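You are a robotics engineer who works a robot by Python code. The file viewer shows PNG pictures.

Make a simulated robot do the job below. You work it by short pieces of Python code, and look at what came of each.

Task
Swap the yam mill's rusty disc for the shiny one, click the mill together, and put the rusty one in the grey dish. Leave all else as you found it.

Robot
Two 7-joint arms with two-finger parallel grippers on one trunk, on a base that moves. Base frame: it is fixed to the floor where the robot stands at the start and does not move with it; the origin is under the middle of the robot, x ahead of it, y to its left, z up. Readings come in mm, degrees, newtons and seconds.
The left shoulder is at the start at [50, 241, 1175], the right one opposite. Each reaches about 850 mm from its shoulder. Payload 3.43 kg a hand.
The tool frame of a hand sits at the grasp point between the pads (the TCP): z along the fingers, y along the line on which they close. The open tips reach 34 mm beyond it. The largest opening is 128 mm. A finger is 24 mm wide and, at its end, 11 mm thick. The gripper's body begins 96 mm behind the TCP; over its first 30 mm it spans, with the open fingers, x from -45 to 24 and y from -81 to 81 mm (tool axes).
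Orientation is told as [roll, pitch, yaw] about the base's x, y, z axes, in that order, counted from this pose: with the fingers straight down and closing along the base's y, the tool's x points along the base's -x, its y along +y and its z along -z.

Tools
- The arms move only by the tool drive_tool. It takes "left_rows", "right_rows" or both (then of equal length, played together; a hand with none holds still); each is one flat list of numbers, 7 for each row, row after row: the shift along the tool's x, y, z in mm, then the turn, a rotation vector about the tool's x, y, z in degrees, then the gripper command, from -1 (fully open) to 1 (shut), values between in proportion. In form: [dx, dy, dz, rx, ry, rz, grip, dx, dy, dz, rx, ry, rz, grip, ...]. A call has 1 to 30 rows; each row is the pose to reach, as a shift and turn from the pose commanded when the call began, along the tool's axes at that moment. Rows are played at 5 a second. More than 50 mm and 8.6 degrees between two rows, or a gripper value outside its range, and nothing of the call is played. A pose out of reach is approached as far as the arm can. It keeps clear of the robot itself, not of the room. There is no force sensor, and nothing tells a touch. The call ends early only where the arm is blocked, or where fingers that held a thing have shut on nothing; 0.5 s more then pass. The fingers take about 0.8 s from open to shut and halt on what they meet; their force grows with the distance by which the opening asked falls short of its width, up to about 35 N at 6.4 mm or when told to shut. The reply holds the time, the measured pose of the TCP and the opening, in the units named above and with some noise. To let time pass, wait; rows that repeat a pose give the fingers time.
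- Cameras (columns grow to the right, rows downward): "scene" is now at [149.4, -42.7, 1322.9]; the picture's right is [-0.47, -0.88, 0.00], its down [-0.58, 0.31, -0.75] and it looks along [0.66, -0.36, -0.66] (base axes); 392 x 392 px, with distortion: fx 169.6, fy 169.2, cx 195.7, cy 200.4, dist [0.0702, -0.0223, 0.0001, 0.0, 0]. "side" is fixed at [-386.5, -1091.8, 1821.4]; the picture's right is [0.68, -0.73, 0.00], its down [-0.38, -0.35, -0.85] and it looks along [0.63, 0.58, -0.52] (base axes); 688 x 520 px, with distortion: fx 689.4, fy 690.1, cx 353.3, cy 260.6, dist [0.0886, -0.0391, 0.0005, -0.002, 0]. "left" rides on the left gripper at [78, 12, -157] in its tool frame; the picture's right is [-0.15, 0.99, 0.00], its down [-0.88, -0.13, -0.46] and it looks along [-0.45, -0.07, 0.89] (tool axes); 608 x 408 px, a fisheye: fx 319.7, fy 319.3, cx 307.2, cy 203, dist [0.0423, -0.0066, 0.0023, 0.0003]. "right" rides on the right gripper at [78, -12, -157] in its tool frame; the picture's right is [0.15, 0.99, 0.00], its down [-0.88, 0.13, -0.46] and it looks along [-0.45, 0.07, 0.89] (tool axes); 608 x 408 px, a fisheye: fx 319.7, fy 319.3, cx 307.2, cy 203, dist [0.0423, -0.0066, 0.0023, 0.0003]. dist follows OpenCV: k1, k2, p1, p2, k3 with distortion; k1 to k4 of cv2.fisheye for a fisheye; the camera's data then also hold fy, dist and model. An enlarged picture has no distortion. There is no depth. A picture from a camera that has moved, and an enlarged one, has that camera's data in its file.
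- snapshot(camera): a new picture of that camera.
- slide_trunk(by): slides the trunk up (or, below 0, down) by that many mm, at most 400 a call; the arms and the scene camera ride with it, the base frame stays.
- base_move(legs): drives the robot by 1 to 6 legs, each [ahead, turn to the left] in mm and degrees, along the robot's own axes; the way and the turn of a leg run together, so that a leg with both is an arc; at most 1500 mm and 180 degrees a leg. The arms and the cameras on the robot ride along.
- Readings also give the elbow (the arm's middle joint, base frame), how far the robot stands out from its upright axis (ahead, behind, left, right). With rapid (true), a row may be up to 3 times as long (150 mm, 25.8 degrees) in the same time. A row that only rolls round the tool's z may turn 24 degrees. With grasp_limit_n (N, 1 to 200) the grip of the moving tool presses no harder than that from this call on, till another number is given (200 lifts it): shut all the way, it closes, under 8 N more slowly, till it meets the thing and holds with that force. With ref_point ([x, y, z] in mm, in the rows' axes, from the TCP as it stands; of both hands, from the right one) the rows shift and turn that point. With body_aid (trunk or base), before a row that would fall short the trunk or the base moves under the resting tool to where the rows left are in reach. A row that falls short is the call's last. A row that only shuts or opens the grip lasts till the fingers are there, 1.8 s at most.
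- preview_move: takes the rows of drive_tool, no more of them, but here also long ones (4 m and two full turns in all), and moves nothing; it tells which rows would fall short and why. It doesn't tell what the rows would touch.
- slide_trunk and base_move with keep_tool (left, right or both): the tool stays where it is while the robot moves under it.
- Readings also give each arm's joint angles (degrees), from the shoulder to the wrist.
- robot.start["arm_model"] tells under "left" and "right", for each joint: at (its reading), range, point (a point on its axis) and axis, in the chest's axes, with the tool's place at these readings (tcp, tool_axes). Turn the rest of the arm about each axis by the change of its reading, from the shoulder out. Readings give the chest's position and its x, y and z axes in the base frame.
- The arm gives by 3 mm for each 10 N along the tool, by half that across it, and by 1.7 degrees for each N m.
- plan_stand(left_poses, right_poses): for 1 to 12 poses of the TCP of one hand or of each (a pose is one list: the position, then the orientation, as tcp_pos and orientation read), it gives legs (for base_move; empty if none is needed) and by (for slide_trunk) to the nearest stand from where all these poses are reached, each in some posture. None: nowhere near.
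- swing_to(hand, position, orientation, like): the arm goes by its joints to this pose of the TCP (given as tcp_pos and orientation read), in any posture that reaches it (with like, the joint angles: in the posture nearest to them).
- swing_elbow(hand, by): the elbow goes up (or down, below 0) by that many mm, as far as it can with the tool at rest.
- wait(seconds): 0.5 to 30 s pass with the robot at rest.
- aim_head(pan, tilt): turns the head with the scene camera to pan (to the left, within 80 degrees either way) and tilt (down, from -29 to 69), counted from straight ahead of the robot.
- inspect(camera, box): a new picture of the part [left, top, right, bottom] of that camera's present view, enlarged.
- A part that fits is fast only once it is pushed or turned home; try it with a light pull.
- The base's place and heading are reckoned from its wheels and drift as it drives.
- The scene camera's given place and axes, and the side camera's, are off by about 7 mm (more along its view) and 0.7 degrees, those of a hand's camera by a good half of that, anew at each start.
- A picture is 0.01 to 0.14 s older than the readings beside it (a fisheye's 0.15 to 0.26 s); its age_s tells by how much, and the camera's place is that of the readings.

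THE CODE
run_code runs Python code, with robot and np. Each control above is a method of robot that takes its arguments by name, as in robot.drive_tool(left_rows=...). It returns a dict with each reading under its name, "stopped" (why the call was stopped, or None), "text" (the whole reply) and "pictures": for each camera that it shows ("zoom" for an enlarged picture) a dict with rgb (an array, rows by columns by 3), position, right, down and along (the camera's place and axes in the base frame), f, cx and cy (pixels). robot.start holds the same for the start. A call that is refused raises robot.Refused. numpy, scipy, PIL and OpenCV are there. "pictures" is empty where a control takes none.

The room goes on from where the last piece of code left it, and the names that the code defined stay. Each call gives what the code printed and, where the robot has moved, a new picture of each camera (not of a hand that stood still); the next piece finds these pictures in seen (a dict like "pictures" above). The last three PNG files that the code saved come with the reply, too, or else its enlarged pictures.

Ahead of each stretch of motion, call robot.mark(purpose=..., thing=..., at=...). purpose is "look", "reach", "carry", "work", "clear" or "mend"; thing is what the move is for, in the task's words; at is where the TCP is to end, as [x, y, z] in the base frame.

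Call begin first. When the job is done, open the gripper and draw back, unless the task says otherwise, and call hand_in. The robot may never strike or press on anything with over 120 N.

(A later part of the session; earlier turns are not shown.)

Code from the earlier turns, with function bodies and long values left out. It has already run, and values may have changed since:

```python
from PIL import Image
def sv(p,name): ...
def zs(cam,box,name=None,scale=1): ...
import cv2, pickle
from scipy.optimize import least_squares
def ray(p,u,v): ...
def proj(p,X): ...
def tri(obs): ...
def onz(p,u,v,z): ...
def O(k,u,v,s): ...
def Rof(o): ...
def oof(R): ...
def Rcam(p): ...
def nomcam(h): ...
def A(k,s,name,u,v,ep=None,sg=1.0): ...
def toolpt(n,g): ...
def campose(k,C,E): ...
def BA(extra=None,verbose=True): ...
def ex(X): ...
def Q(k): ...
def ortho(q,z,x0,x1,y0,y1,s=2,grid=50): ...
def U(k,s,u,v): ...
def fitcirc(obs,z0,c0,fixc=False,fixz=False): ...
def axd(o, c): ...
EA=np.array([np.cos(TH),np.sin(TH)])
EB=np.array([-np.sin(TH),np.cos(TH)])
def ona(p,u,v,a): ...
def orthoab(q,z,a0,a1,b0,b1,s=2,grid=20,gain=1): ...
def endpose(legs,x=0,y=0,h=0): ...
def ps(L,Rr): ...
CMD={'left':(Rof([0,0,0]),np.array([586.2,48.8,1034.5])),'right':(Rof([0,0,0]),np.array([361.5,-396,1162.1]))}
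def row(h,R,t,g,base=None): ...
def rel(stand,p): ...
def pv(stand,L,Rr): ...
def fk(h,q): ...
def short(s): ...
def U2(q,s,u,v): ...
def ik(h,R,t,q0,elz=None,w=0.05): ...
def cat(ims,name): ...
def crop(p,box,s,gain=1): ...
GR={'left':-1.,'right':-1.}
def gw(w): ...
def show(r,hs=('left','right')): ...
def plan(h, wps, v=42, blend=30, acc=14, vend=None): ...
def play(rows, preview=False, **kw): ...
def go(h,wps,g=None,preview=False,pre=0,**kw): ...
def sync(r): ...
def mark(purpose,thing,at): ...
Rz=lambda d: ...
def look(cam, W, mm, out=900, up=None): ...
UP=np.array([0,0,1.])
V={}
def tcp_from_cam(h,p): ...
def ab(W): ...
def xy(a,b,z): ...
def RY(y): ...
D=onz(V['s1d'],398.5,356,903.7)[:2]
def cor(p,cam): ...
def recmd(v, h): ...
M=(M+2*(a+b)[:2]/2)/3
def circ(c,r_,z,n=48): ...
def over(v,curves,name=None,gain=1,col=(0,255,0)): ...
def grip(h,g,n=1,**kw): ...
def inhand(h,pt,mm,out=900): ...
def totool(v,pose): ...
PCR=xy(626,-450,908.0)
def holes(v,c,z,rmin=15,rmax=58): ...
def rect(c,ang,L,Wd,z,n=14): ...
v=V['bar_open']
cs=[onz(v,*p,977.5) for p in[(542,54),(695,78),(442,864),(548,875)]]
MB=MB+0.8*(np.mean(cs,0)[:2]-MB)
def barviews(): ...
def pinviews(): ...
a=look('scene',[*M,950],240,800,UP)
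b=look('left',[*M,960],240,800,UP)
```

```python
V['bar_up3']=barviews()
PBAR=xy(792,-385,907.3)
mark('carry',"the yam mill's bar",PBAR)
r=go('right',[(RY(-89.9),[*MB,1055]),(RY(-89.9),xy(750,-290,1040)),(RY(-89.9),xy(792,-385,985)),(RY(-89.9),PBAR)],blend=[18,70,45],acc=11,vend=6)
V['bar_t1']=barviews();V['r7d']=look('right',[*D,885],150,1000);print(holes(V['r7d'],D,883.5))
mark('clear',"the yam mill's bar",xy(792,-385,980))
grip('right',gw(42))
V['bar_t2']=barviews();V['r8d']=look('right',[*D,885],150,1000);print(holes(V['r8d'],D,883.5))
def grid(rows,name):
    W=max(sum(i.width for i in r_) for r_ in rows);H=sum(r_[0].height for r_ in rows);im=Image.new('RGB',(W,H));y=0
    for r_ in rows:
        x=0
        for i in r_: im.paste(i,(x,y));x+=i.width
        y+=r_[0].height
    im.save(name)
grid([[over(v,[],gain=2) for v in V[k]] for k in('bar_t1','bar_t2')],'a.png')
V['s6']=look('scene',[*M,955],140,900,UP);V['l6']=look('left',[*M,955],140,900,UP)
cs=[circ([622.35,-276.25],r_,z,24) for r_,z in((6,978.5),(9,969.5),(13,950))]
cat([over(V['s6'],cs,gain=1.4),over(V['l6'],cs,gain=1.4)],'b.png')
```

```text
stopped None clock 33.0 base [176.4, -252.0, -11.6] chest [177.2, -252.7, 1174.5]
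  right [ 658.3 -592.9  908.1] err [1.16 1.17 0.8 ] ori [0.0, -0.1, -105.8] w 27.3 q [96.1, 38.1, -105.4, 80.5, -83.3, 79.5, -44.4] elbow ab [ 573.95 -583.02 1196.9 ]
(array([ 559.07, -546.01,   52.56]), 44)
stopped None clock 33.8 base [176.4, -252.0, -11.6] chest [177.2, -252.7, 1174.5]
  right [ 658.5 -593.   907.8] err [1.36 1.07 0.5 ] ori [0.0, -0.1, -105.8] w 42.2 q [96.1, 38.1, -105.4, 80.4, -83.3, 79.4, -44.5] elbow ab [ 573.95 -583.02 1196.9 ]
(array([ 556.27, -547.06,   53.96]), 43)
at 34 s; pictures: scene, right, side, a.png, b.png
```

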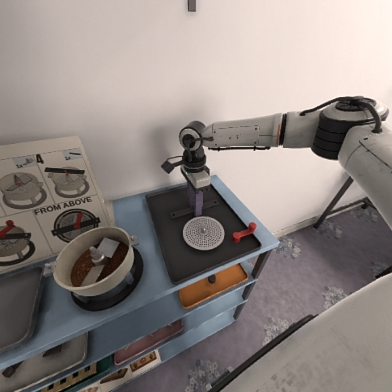

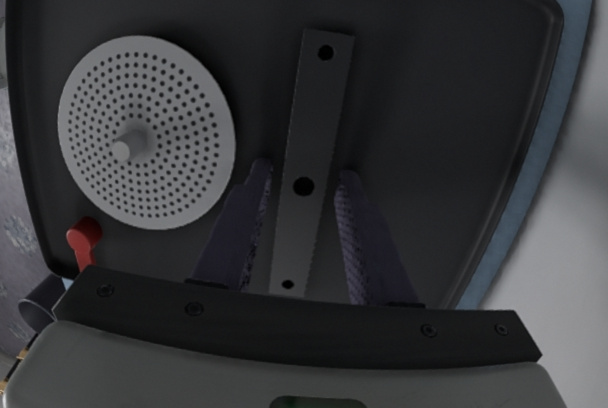

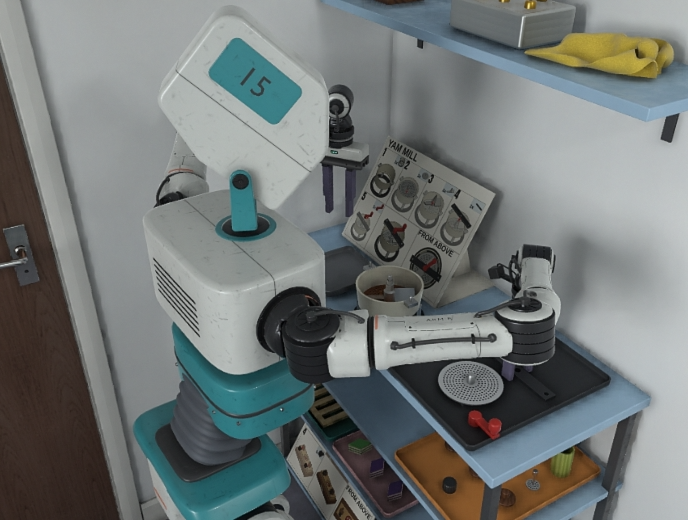

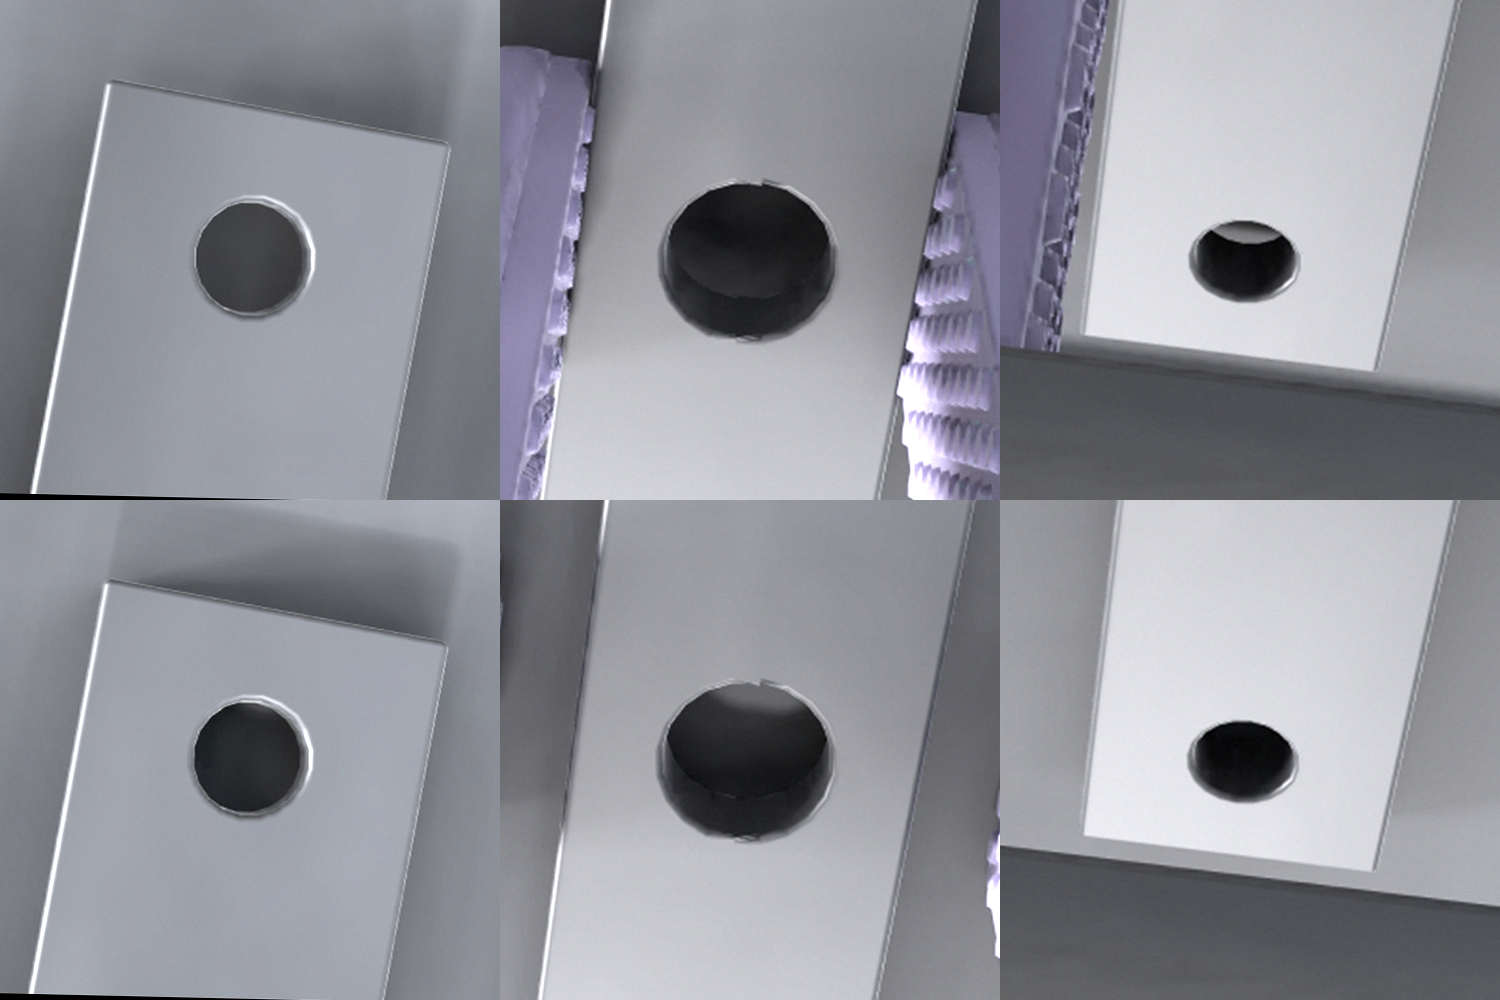

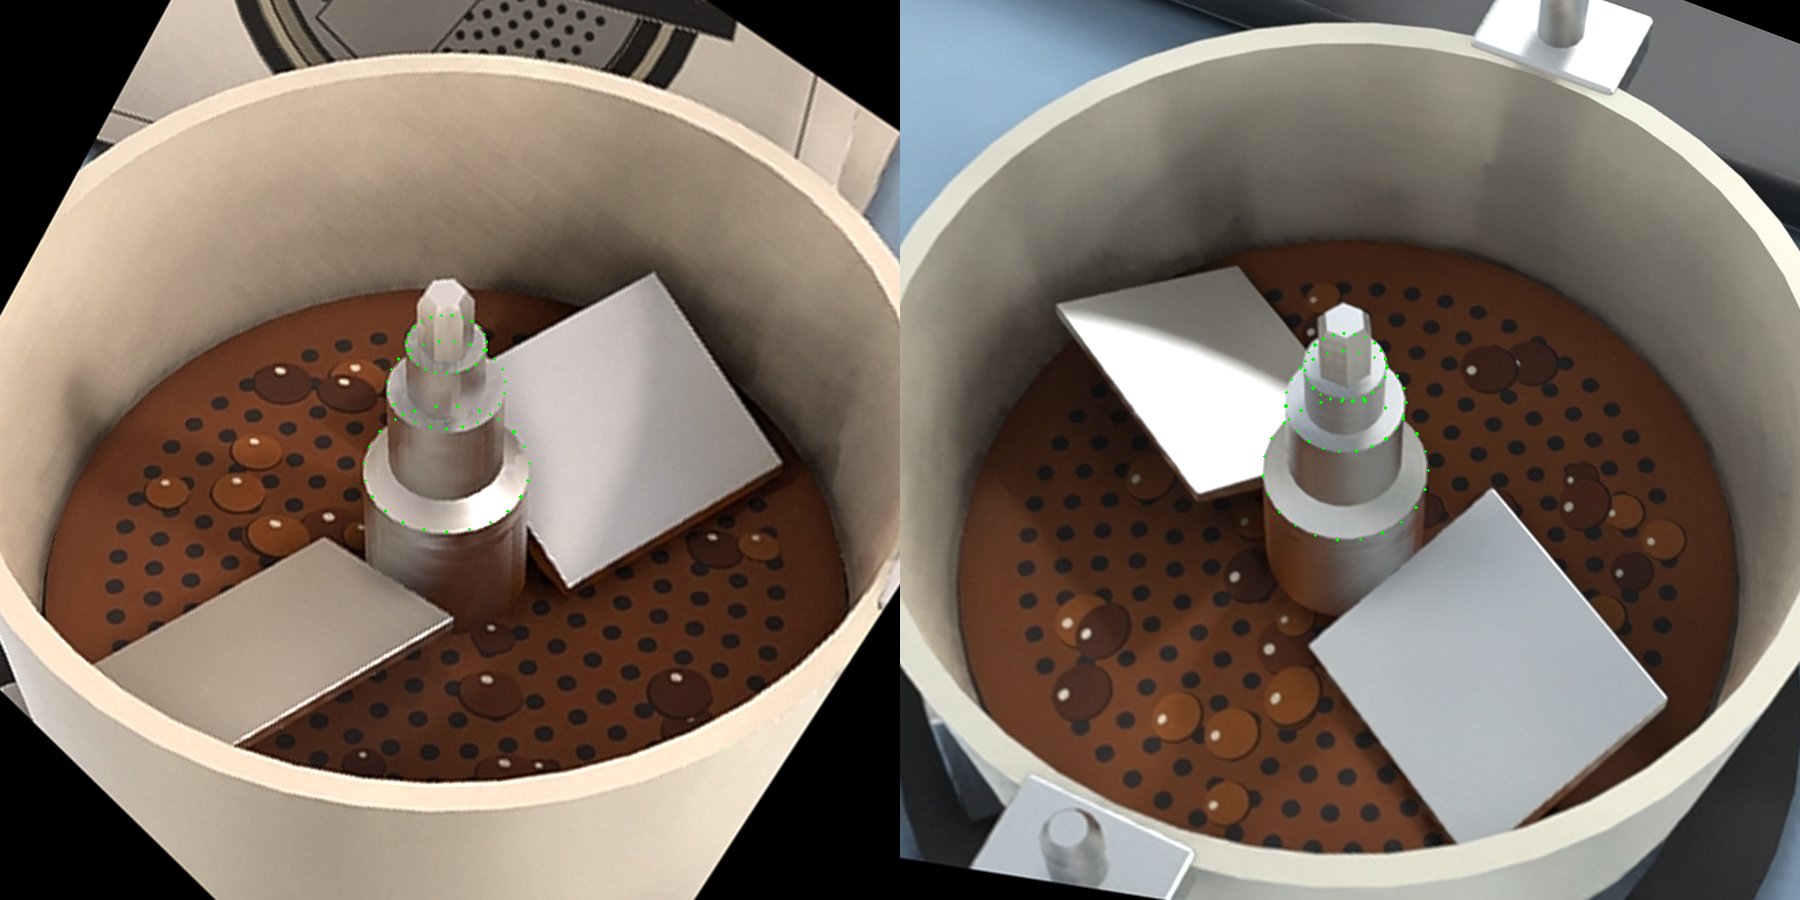

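```python
def go(h,wps,g=None,preview=False,pre=0,hold=0,**kw):
    g=GR[h] if g is None else g
    rows=[(*CMD[h],g)]*pre+[(R,t,g) for R,t in plan(h,wps,**kw)]
    return play({h:rows+[rows[-1]]*hold},preview)
MR=np.array([621.9,-276.2])
mark('reach',"the yam mill's rotor",[*MR,986])
r=go('right',[(RY(-90),xy(792,-385,975)),(RY(-90),xy(730,-240,1052)),(RY(-90),[*MR,1058]),(RY(-90),[*MR,986])],g=gw(36),blend=[45,70,25],vend=7,hold=1)
V['rot_open']=inhand('right',[0,0,30],220,1100)
def pins(): return [circ(M+82*EB,2.4,983,10),circ(M-82*EB,2.4,983,10)]
cs=[circ(MR,r_,z,24) for r_,z in((6,978.5),(9,969.5),(13,950))]
over(V['rot_open'],cs+pins(),'a.png',1.5)
over(inhand('right',[0,0,25],70,800),cs,'b.png',1.5)
```

```text
stopped None clock 37.4 base [176.4, -252.0, -11.6] chest [177.3, -252.7, 1174.6]
  right [ 622.3 -276.9  985.9] err [ 0.4 -0.7 -0.1] ori [0.0, -0.1, -105.8] w 36.4 q [104.1, 0.0, -99.3, 77.9, -74.2, 84.3, -9.5] elbow ab [ 600.99 -381.48 1247.3 ]
at 37 s; pictures: scene, right, side, a.png, b.png
```

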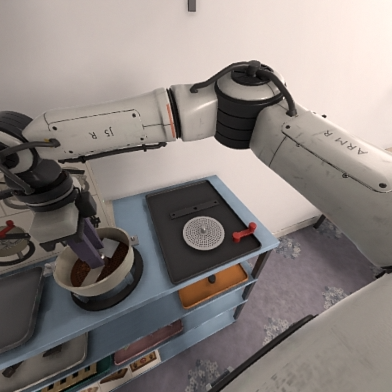

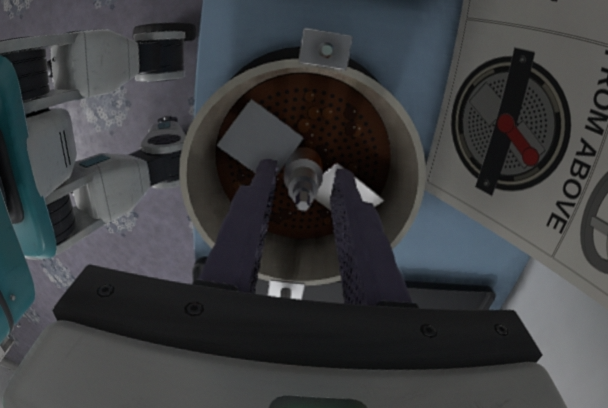

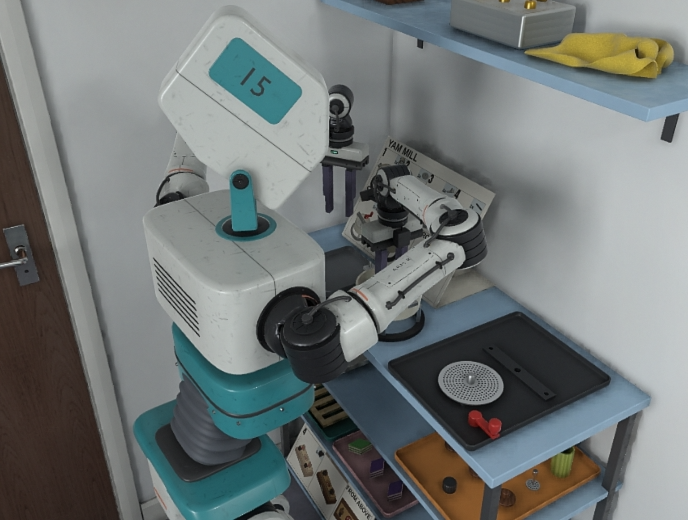

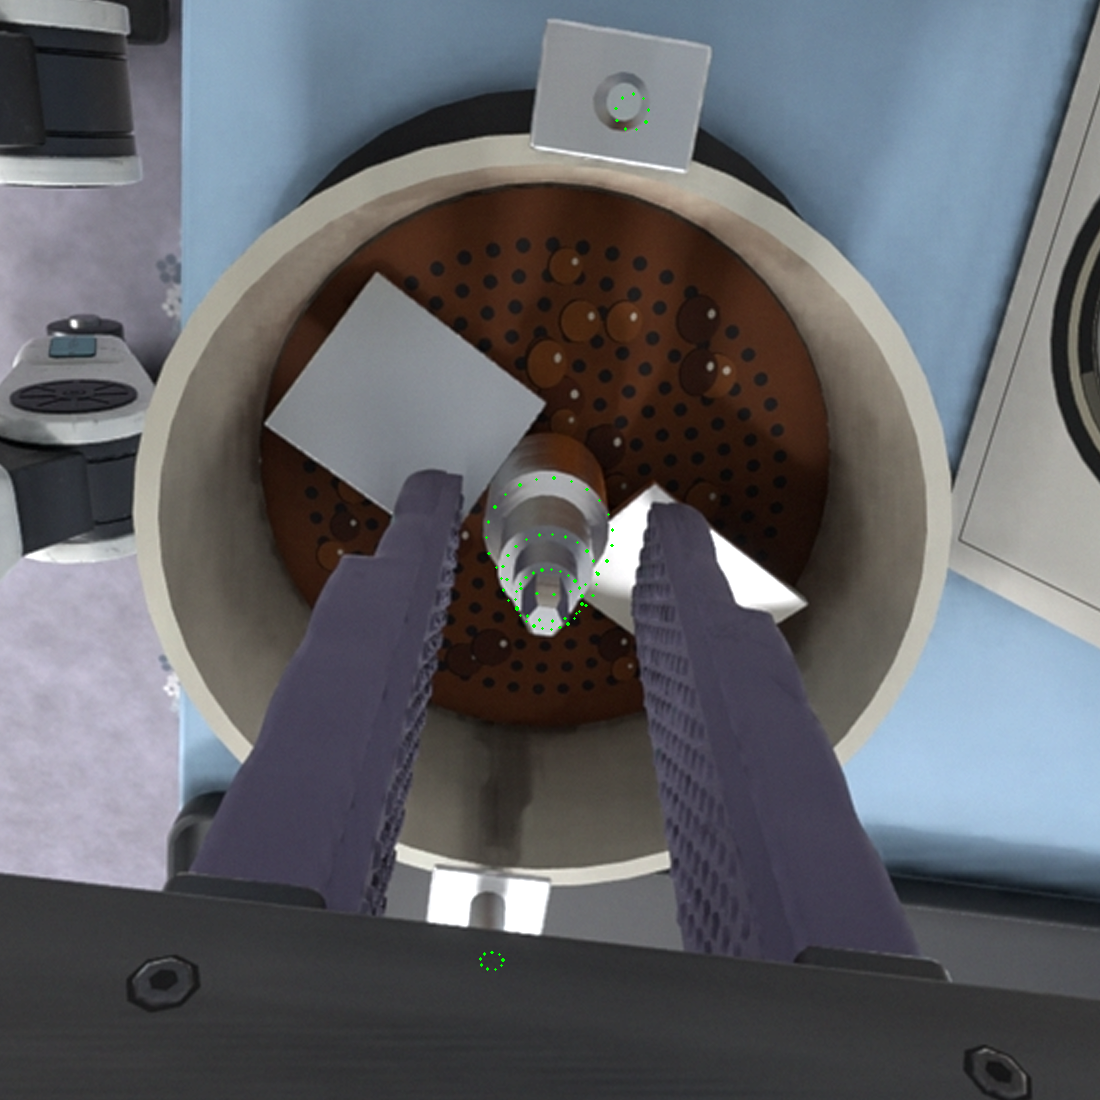

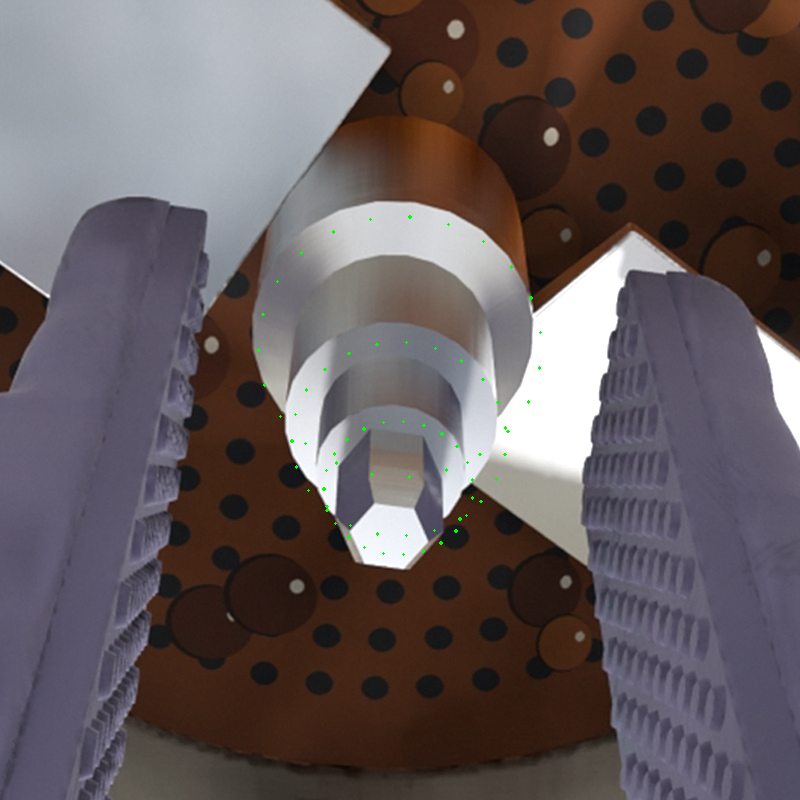

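```python
MR=MR-0.65*EA+1.4*EB;print(MR)
play({'right':[(RY(-90),np.array([*MR,986]),GR['right']),(RY(-90),np.array([*MR,986]),1)]})
V['rot_ref']=inhand('right',[0,0,30],220,1100);V['rot_refz']=inhand('right',[0,0,25],70,800);ROTPOSE=CMD['right']
V['s_ro']=look('scene',[*M,945],170,800,UP);V['l_ro']=look('left',[*M,945],170,800,UP)
mark('work',"the yam mill's rotor",[*MR,995])
r=go('right',[(RY(-90),[*MR,995])],v=3.5,acc=3.5)
a=look('scene',[*M,945],170,800,UP);b=look('left',[*M,945],170,800,UP)
cat([over(V['s_ro'],[],gain=1.3),over(a,[],gain=1.3)],'a.png');cat([over(V['l_ro'],[],gain=1.3),over(b,[],gain=1.3)],'b.png')
```

```text
[ 621.67 -274.67]
stopped None clock 38.3 base [176.4, -252.0, -11.6] chest [177.0, -252.7, 1174.7]
  right [ 621.3 -275.9  987.9] err [-0.37 -1.23  1.9 ] ori [0.0, -0.1, -105.8] w 17.2 q [104.2, -0.2, -99.2, 77.7, -74.1, 84.4, -9.5] elbow ab [ 603.62 -380.5  1249.1 ]
stopped None clock 39.4 base [176.4, -252.0, -11.6] chest [177.4, -252.7, 1174.6]
  right [ 621.  -274.4  994.9] err [-0.67  0.27 -0.1 ] ori [0.0, -0.1, -105.8] w 17.2 q [104.7, -0.3, -98.7, 77.5, -73.7, 85.0, -9.5] elbow ab [ 603.45 -379.2  1249.8 ]
at 39 s; pictures: scene, right, side, a.png, b.png
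```

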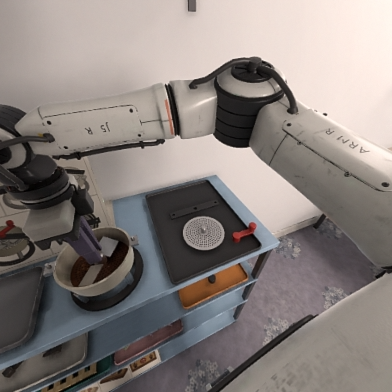

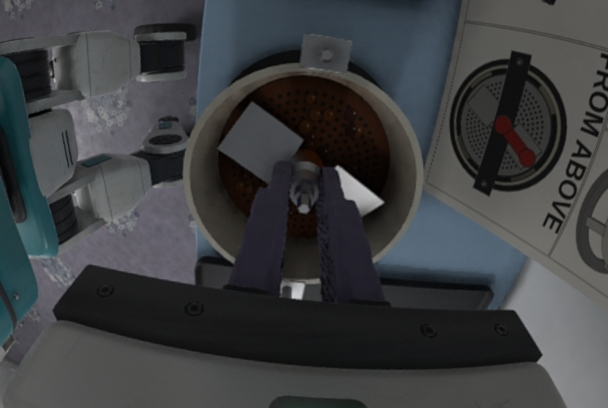

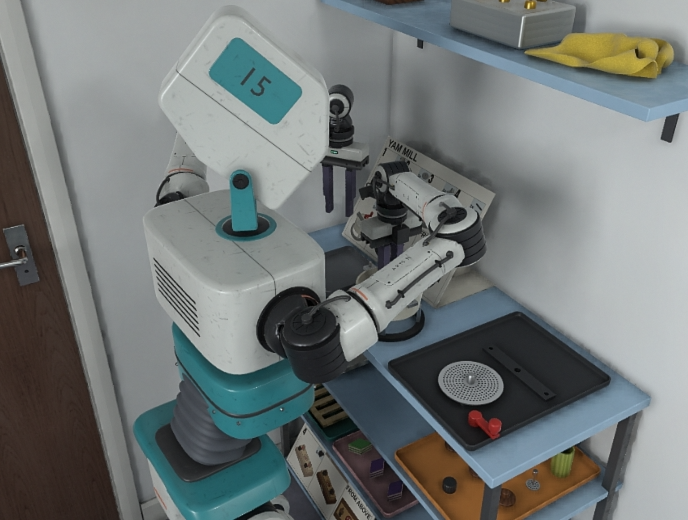

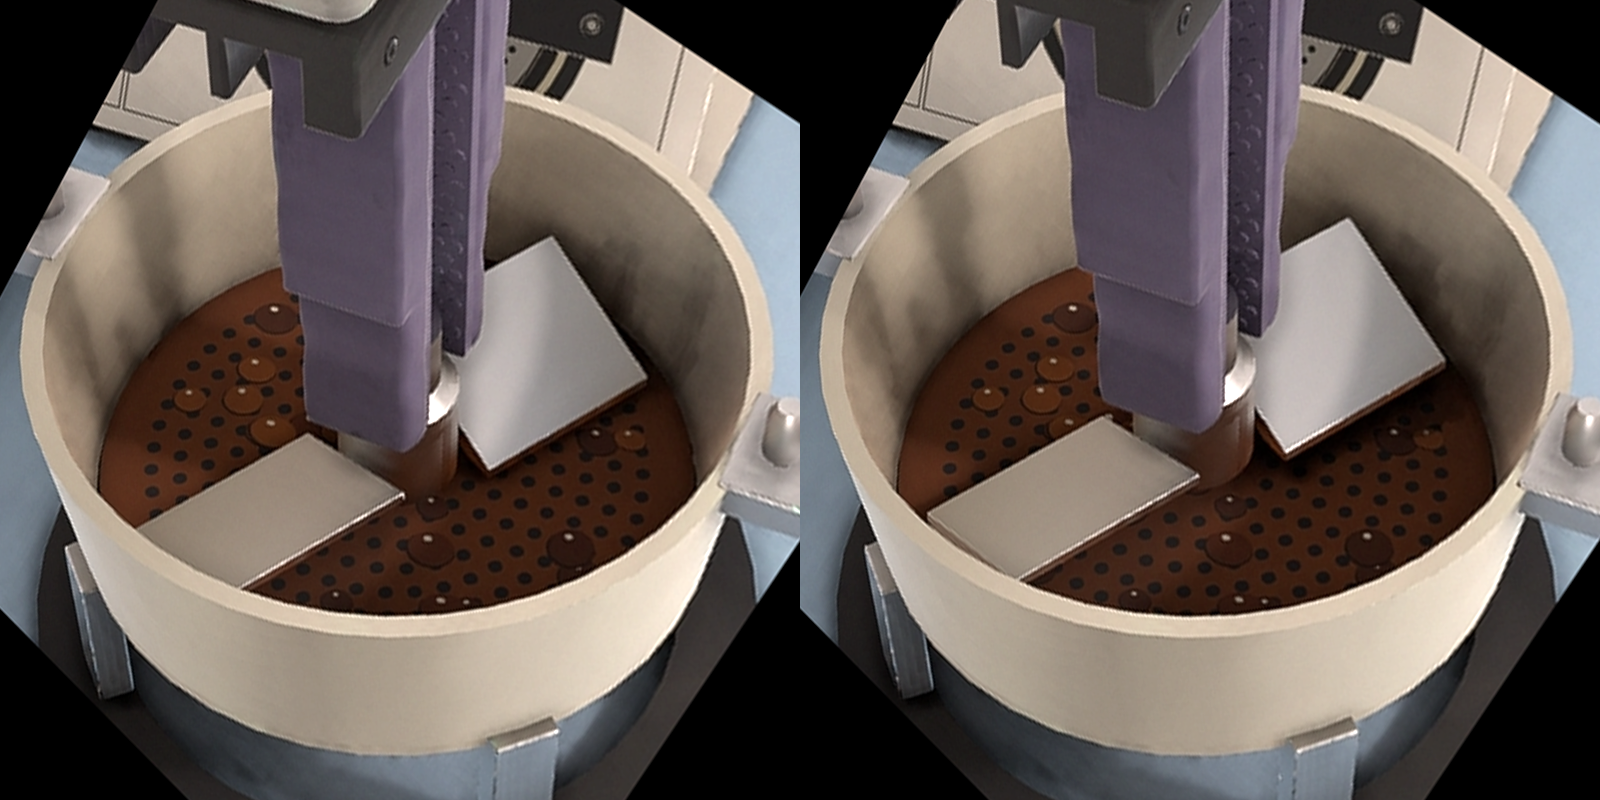

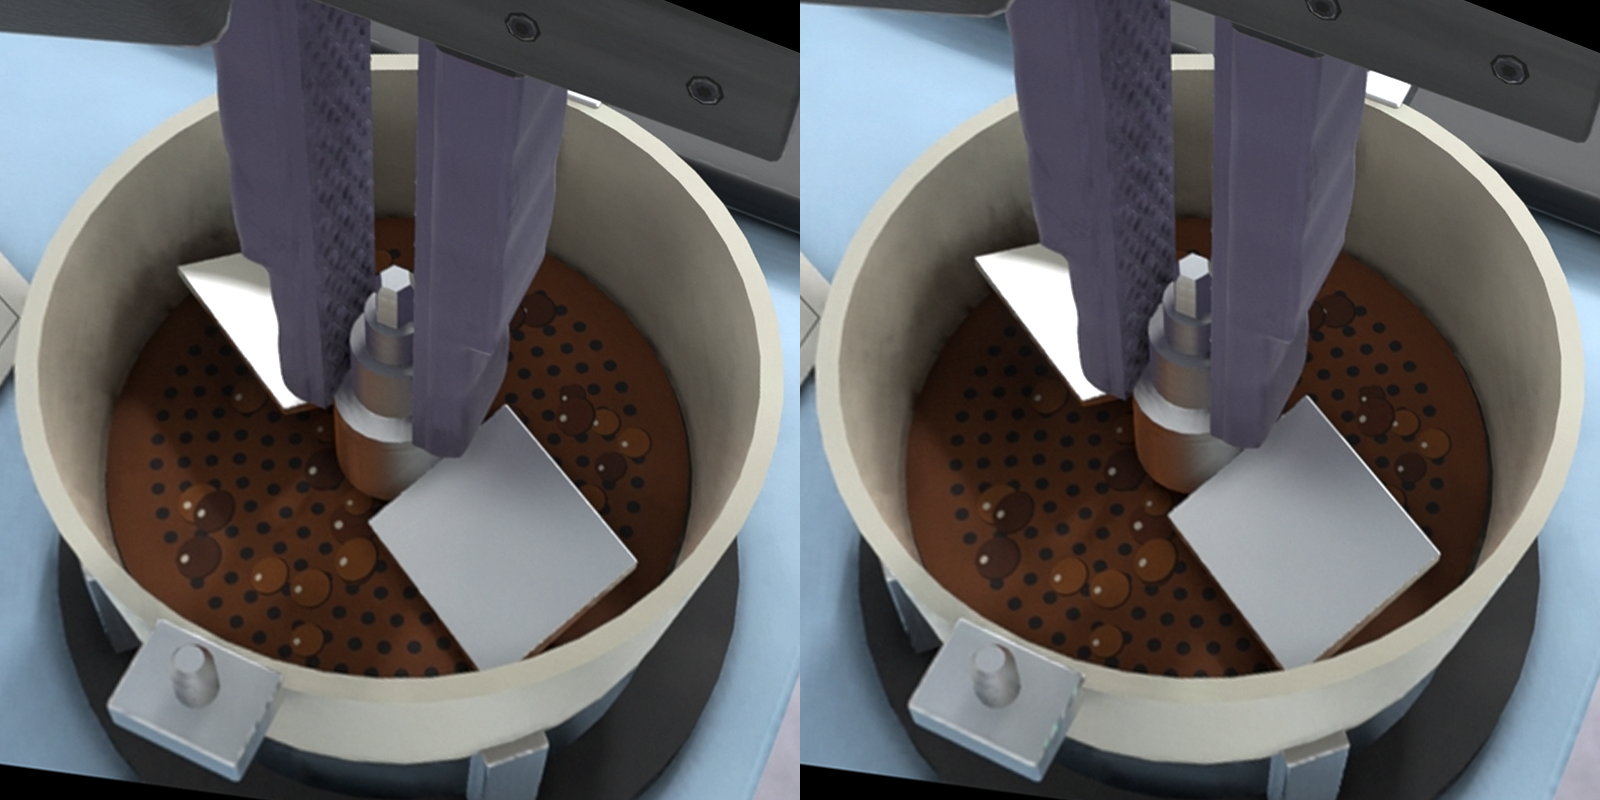

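```python
PROT=xy(672,-266,934.5)
mark('carry',"the yam mill's rotor",PROT)
r=go('right',[(RY(-90),[*MR,1080]),(RY(-60),xy(672,-266,1072)),(RY(-60),PROT)],blend=[22,45],acc=9,vend=5.5,hold=1)
V['rot_t1']=inhand('right',[0,0,30],220,1100);V['rot_t1z']=inhand('right',[0,0,25],70,800)
mark('clear',"the yam mill's rotor",xy(672,-266,1000))
grip('right',gw(34))
V['rot_t2']=inhand('right',[0,0,30],220,1100);V['rot_t2z']=inhand('right',[0,0,25],70,800)
cat([over(V[k],[],gain=1.3).crop((150,50,650,650)) for k in('rot_refz','rot_t1z','rot_t2z')],'a.png')
V['s7']=look('scene',[*M,935],160,900,UP);V['l7']=look('left',[*M,935],160,900,UP)
cs=[circ([622.35,-276.25],r_,z,n) for r_,z,n in((6,944.3,16),(65,924.3,60))]
cat([over(V['s7'],cs,gain=1.4),over(V['l7'],cs,gain=1.4)],'b.png')
```

```text
stopped None clock 42.7 base [176.4, -252.0, -11.6] chest [175.6, -252.2, 1176.9]
  right [ 573.7 -444.5  936.2] err [-1.41  1.82  1.7 ] ori [0.1, 0.0, -76.1] w 17.2 q [97.7, 32.0, -100.0, 105.6, -85.4, 82.6, -42.5] elbow ab [ 588.27 -550.95 1211.1 ]
stopped None clock 43.5 base [176.4, -252.0, -11.6] chest [176.0, -252.4, 1176.7]
  right [ 574.1 -445.2  933.8] err [-1.01  1.12 -0.7 ] ori [0.1, 0.0, -76.1] w 34.1 q [97.4, 32.2, -100.1, 105.9, -85.7, 82.3, -42.4] elbow ab [ 586.52 -550.32 1207.8 ]
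at 44 s; pictures: scene, right, side, a.png, b.png
```

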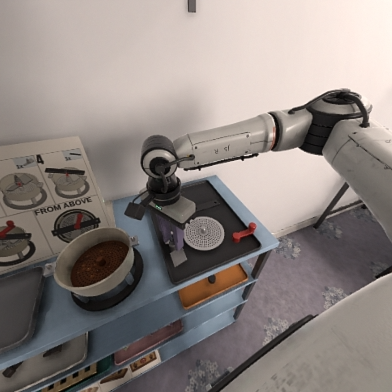

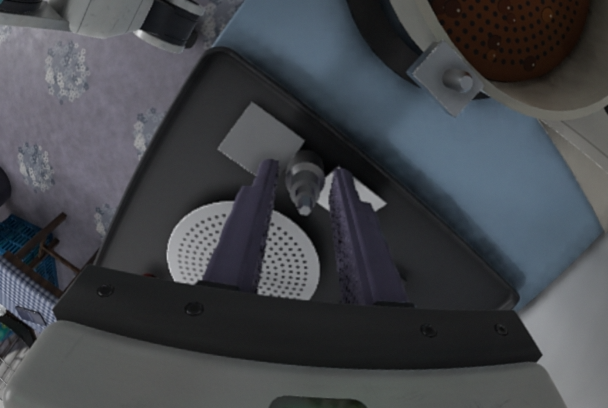

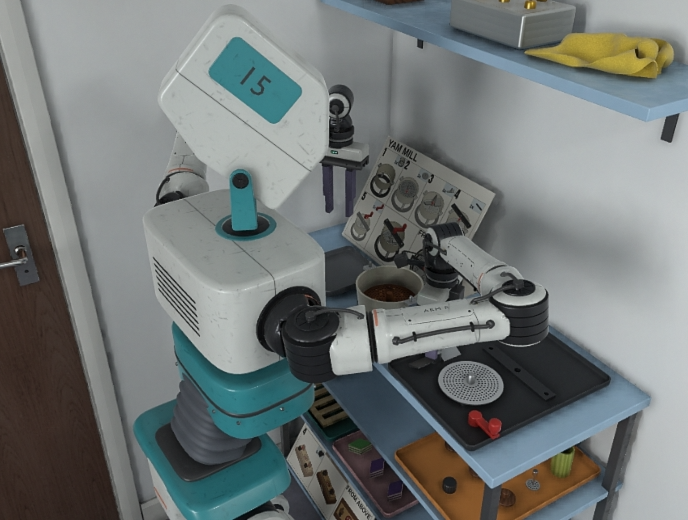

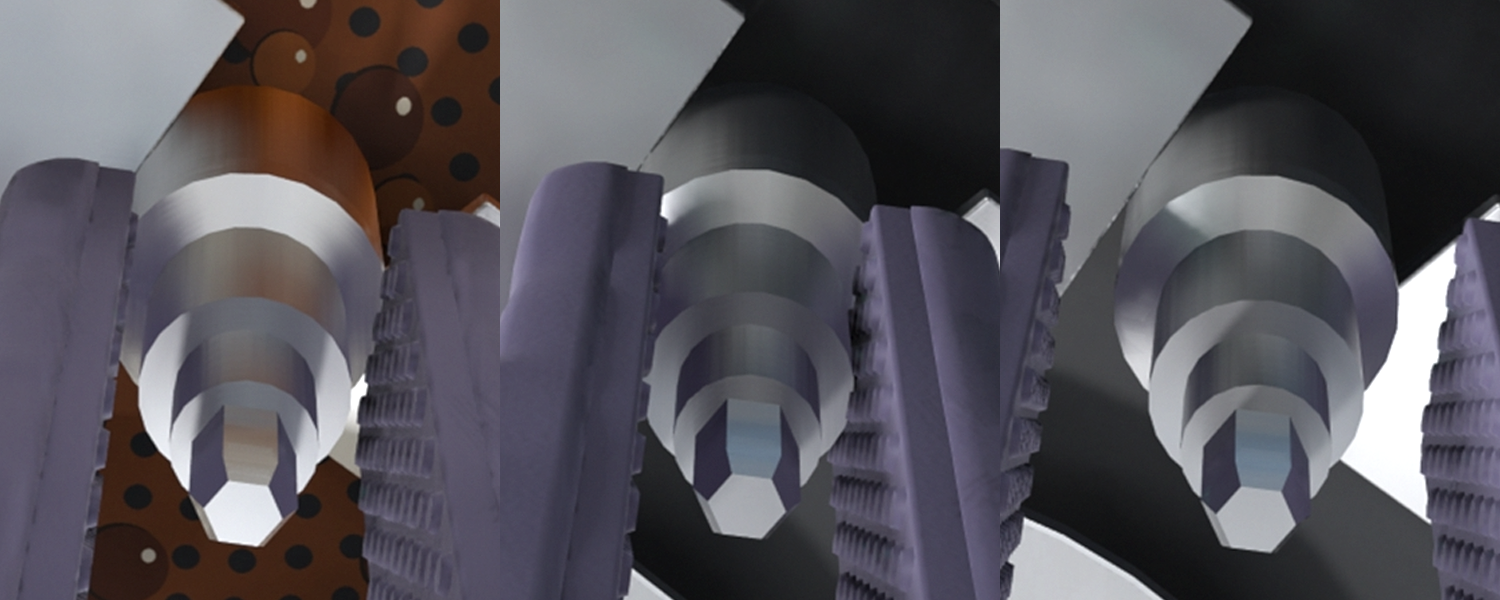

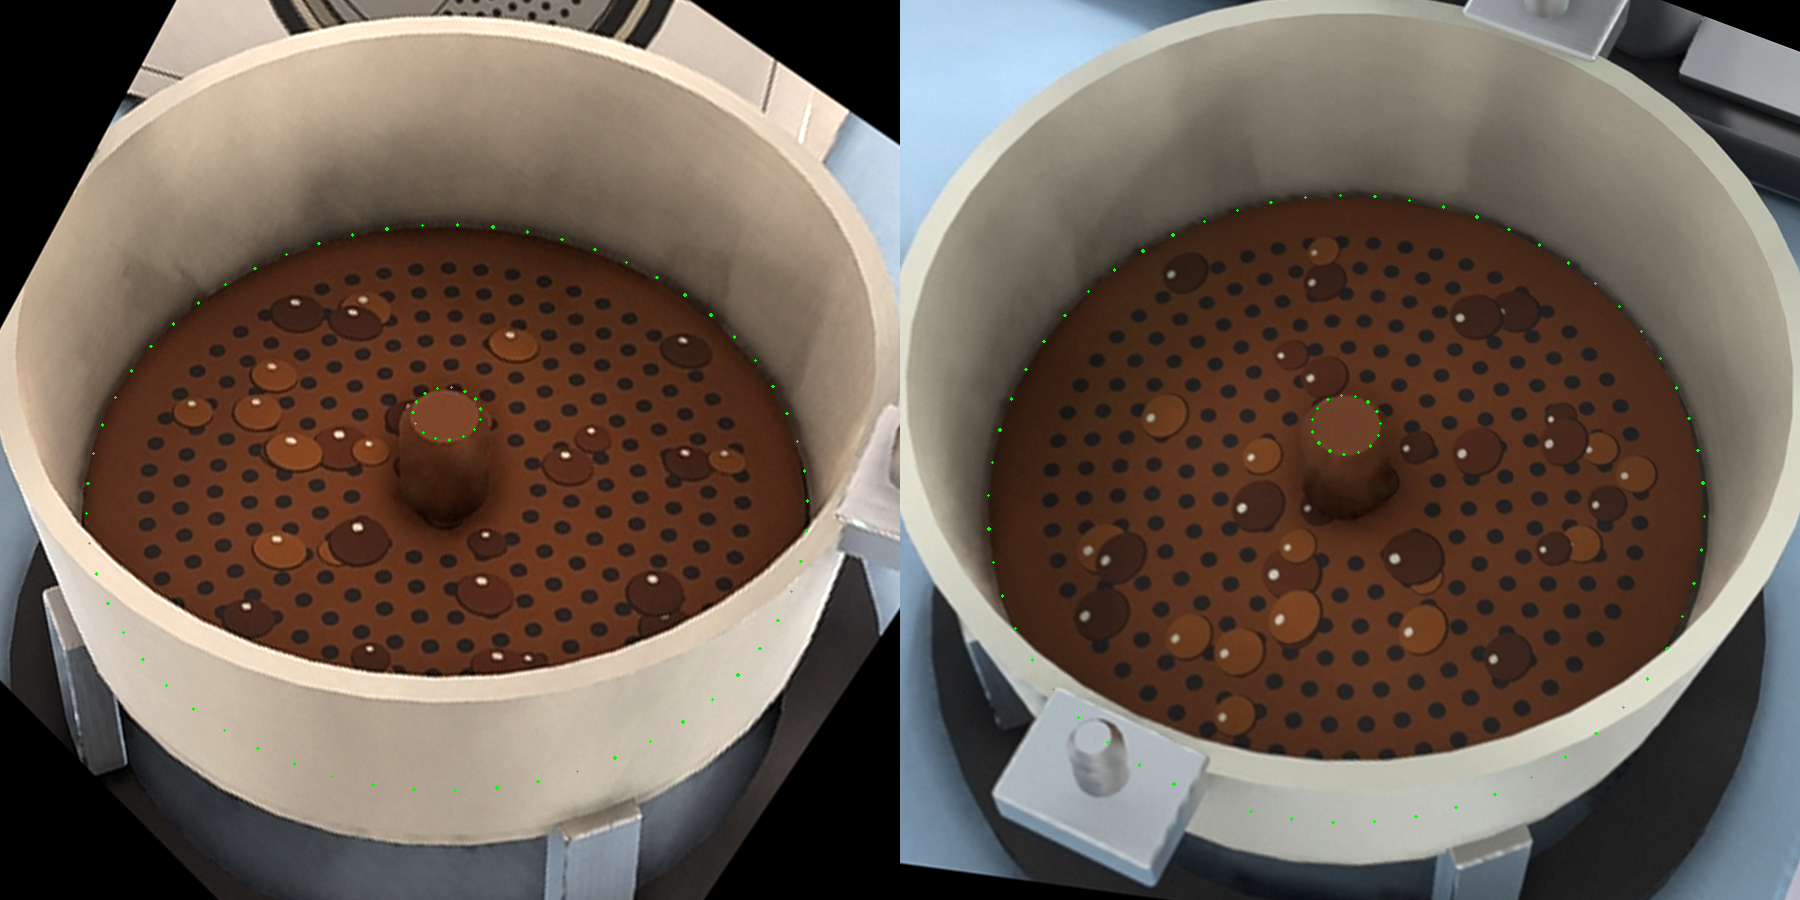

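```python
ML=np.array([622.3,-276.2]);D=np.array([558.3,-546.0]);RL=CMD['left'][0];LPARK=CMD['left']
RL=Rof([0,0,18.75])
V['mill_empty_pins']=pinviews()
rl=[(R,t,gw(34)) for R,t in plan('left',[(RL,[*ML,1062]),(RL,[*ML,961.5])],blend=60,vend=6,acc=9)]
rr=[(R,t,GR['right']) for R,t in plan('right',[(RY(-60),xy(672,-266,1003)),(RY(-60),[*D,995]),(RY(-60),[*D,920])],blend=[22,40],vend=6,acc=10)]
rl+=[rl[-1]];print(len(rl),len(rr))
mark('reach','the rusty disc (left hand) and the shiny disc (right hand)',[*ML,961.5])
r=play({'left':rl,'right':rr})
V['ru_open']=inhand('left',[0,0,25],70,800);V['sh_open']=inhand('right',[0,0,25],70,800)
cat([over(V['ru_open'],[circ(ML,6,944,20)],gain=1.6),over(V['sh_open'],[circ(D,6,903,20)],gain=1.2)],'a.png')
V['r9d']=look('right',[*D,885],150,1000);print(holes(V['r9d'],D,883.5))
```

```text
14 11
stopped None clock 46.4 base [176.4, -252.0, -11.6] chest [176.0, -251.2, 1175.0]
  left [ 620.8 -273.8  961.8] err [-1.5  2.4  0.3] ori [-0.2, 0.1, 18.8] w 34.6 q [118.3, 17.5, -121.1, 98.3, -64.2, 66.6, -81.9] elbow ab [ 525.59  153.32 1311.2 ]
  right [ 557.3 -546.   920.5] err [-1.   0.   0.5] ori [0.1, 0.0, -76.1] w 34.1 q [96.3, 49.0, -101.4, 109.8, -88.4, 82.3, -55.0] elbow ab [ 541.09 -628.7  1195.5 ]
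(array([ 558.73, -545.99,   54.25]), 42)
at 46 s; pictures: scene, right, left, side, a.png
```

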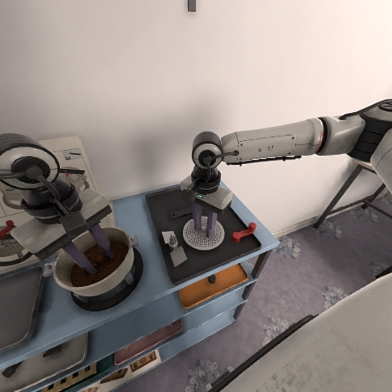

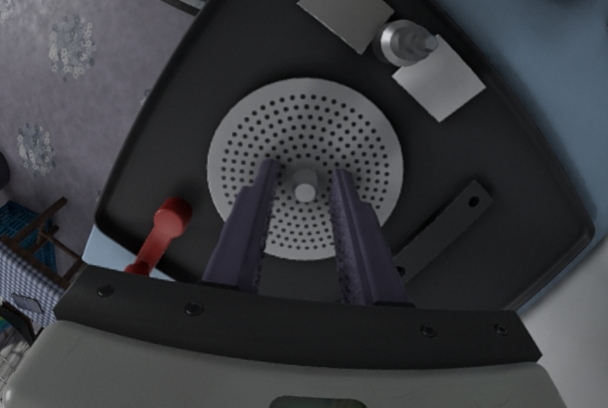

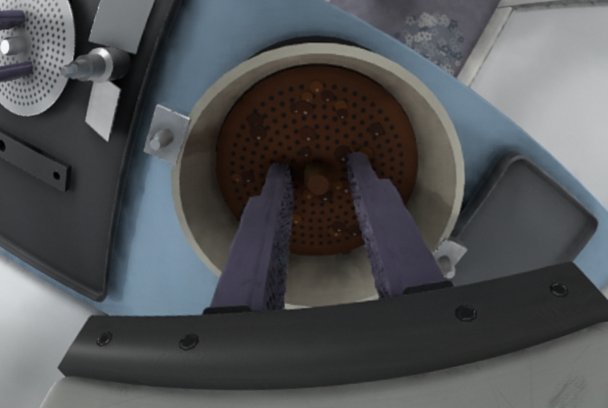

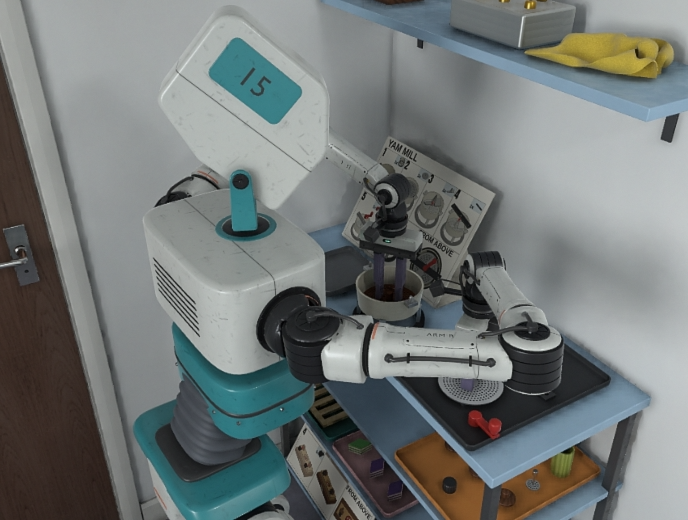

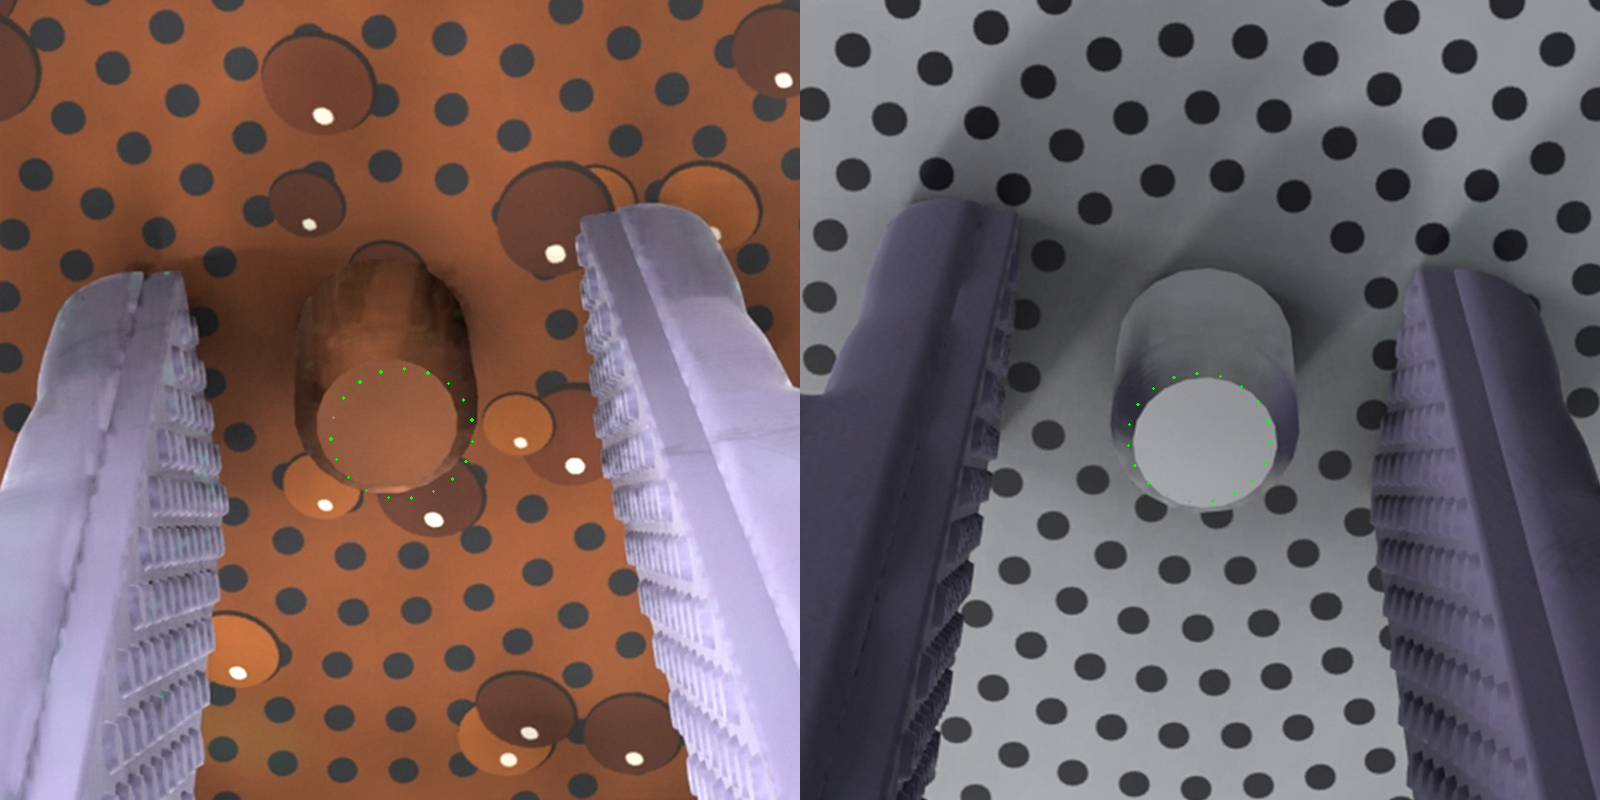

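```python
ML=onz(V['ru_open'],387,423,944)[:2];D2=onz(V['sh_open'],405,442,903)[:2];print(ML,D2)
play({'left':[(RL,np.array([*ML,961.5]),GR['left']),(RL,np.array([*ML,961.5]),1)],'right':[(RY(-60),np.array([*D2,920]),GR['right']),(RY(-60),np.array([*D2,920]),1)]})
V['s_ru']=look('scene',[*M,945],220,800,UP)
mark('work',"the rusty disc",[*ML,971])
r=go('left',[(RL,[*ML,971])],v=3.5,acc=3.5)
V['sh_ref']=inhand('right',[0,0,25],70,800);V['sh_refw']=inhand('right',[0,0,37],150,1000)
a=look('scene',[*M,945],220,800,UP)
cat([over(V['s_ru'],[],gain=1.3),over(a,[],gain=1.3)],'a.png')
```

```text
[ 621.47 -277.67] [ 558.88 -546.11]
stopped None clock 47.3 base [176.4, -252.0, -11.6] chest [175.8, -251.1, 1175.4]
  left [ 620.7 -276.7  961.5] err [-0.77  0.97  0.  ] ori [-0.2, 0.0, 18.8] w 15.3 q [118.3, 17.2, -121.1, 98.3, -64.2, 66.5, -81.7] elbow ab [ 524.37  151.09 1310.3 ]
  right [ 558.1 -547.1  920. ] err [-0.78 -0.99  0.  ] ori [0.0, 0.0, -76.1] w 15.3 q [97.7, 48.5, -103.2, 109.4, -87.6, 81.4, -55.2] elbow ab [ 540.41 -629.94 1199.7 ]
stopped None clock 48.6 base [176.4, -252.0, -11.6] chest [176.0, -251.1, 1175.3]
  left [ 621.2 -277.2  971.9] err [-0.27  0.47  0.9 ] ori [-0.2, 0.0, 18.8] w 15.3 q [119.0, 17.5, -120.3, 98.1, -63.4, 67.7, -82.0] elbow ab [ 524.71  151.71 1313.4 ]
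at 49 s; pictures: scene, right, left, side, a.png
```

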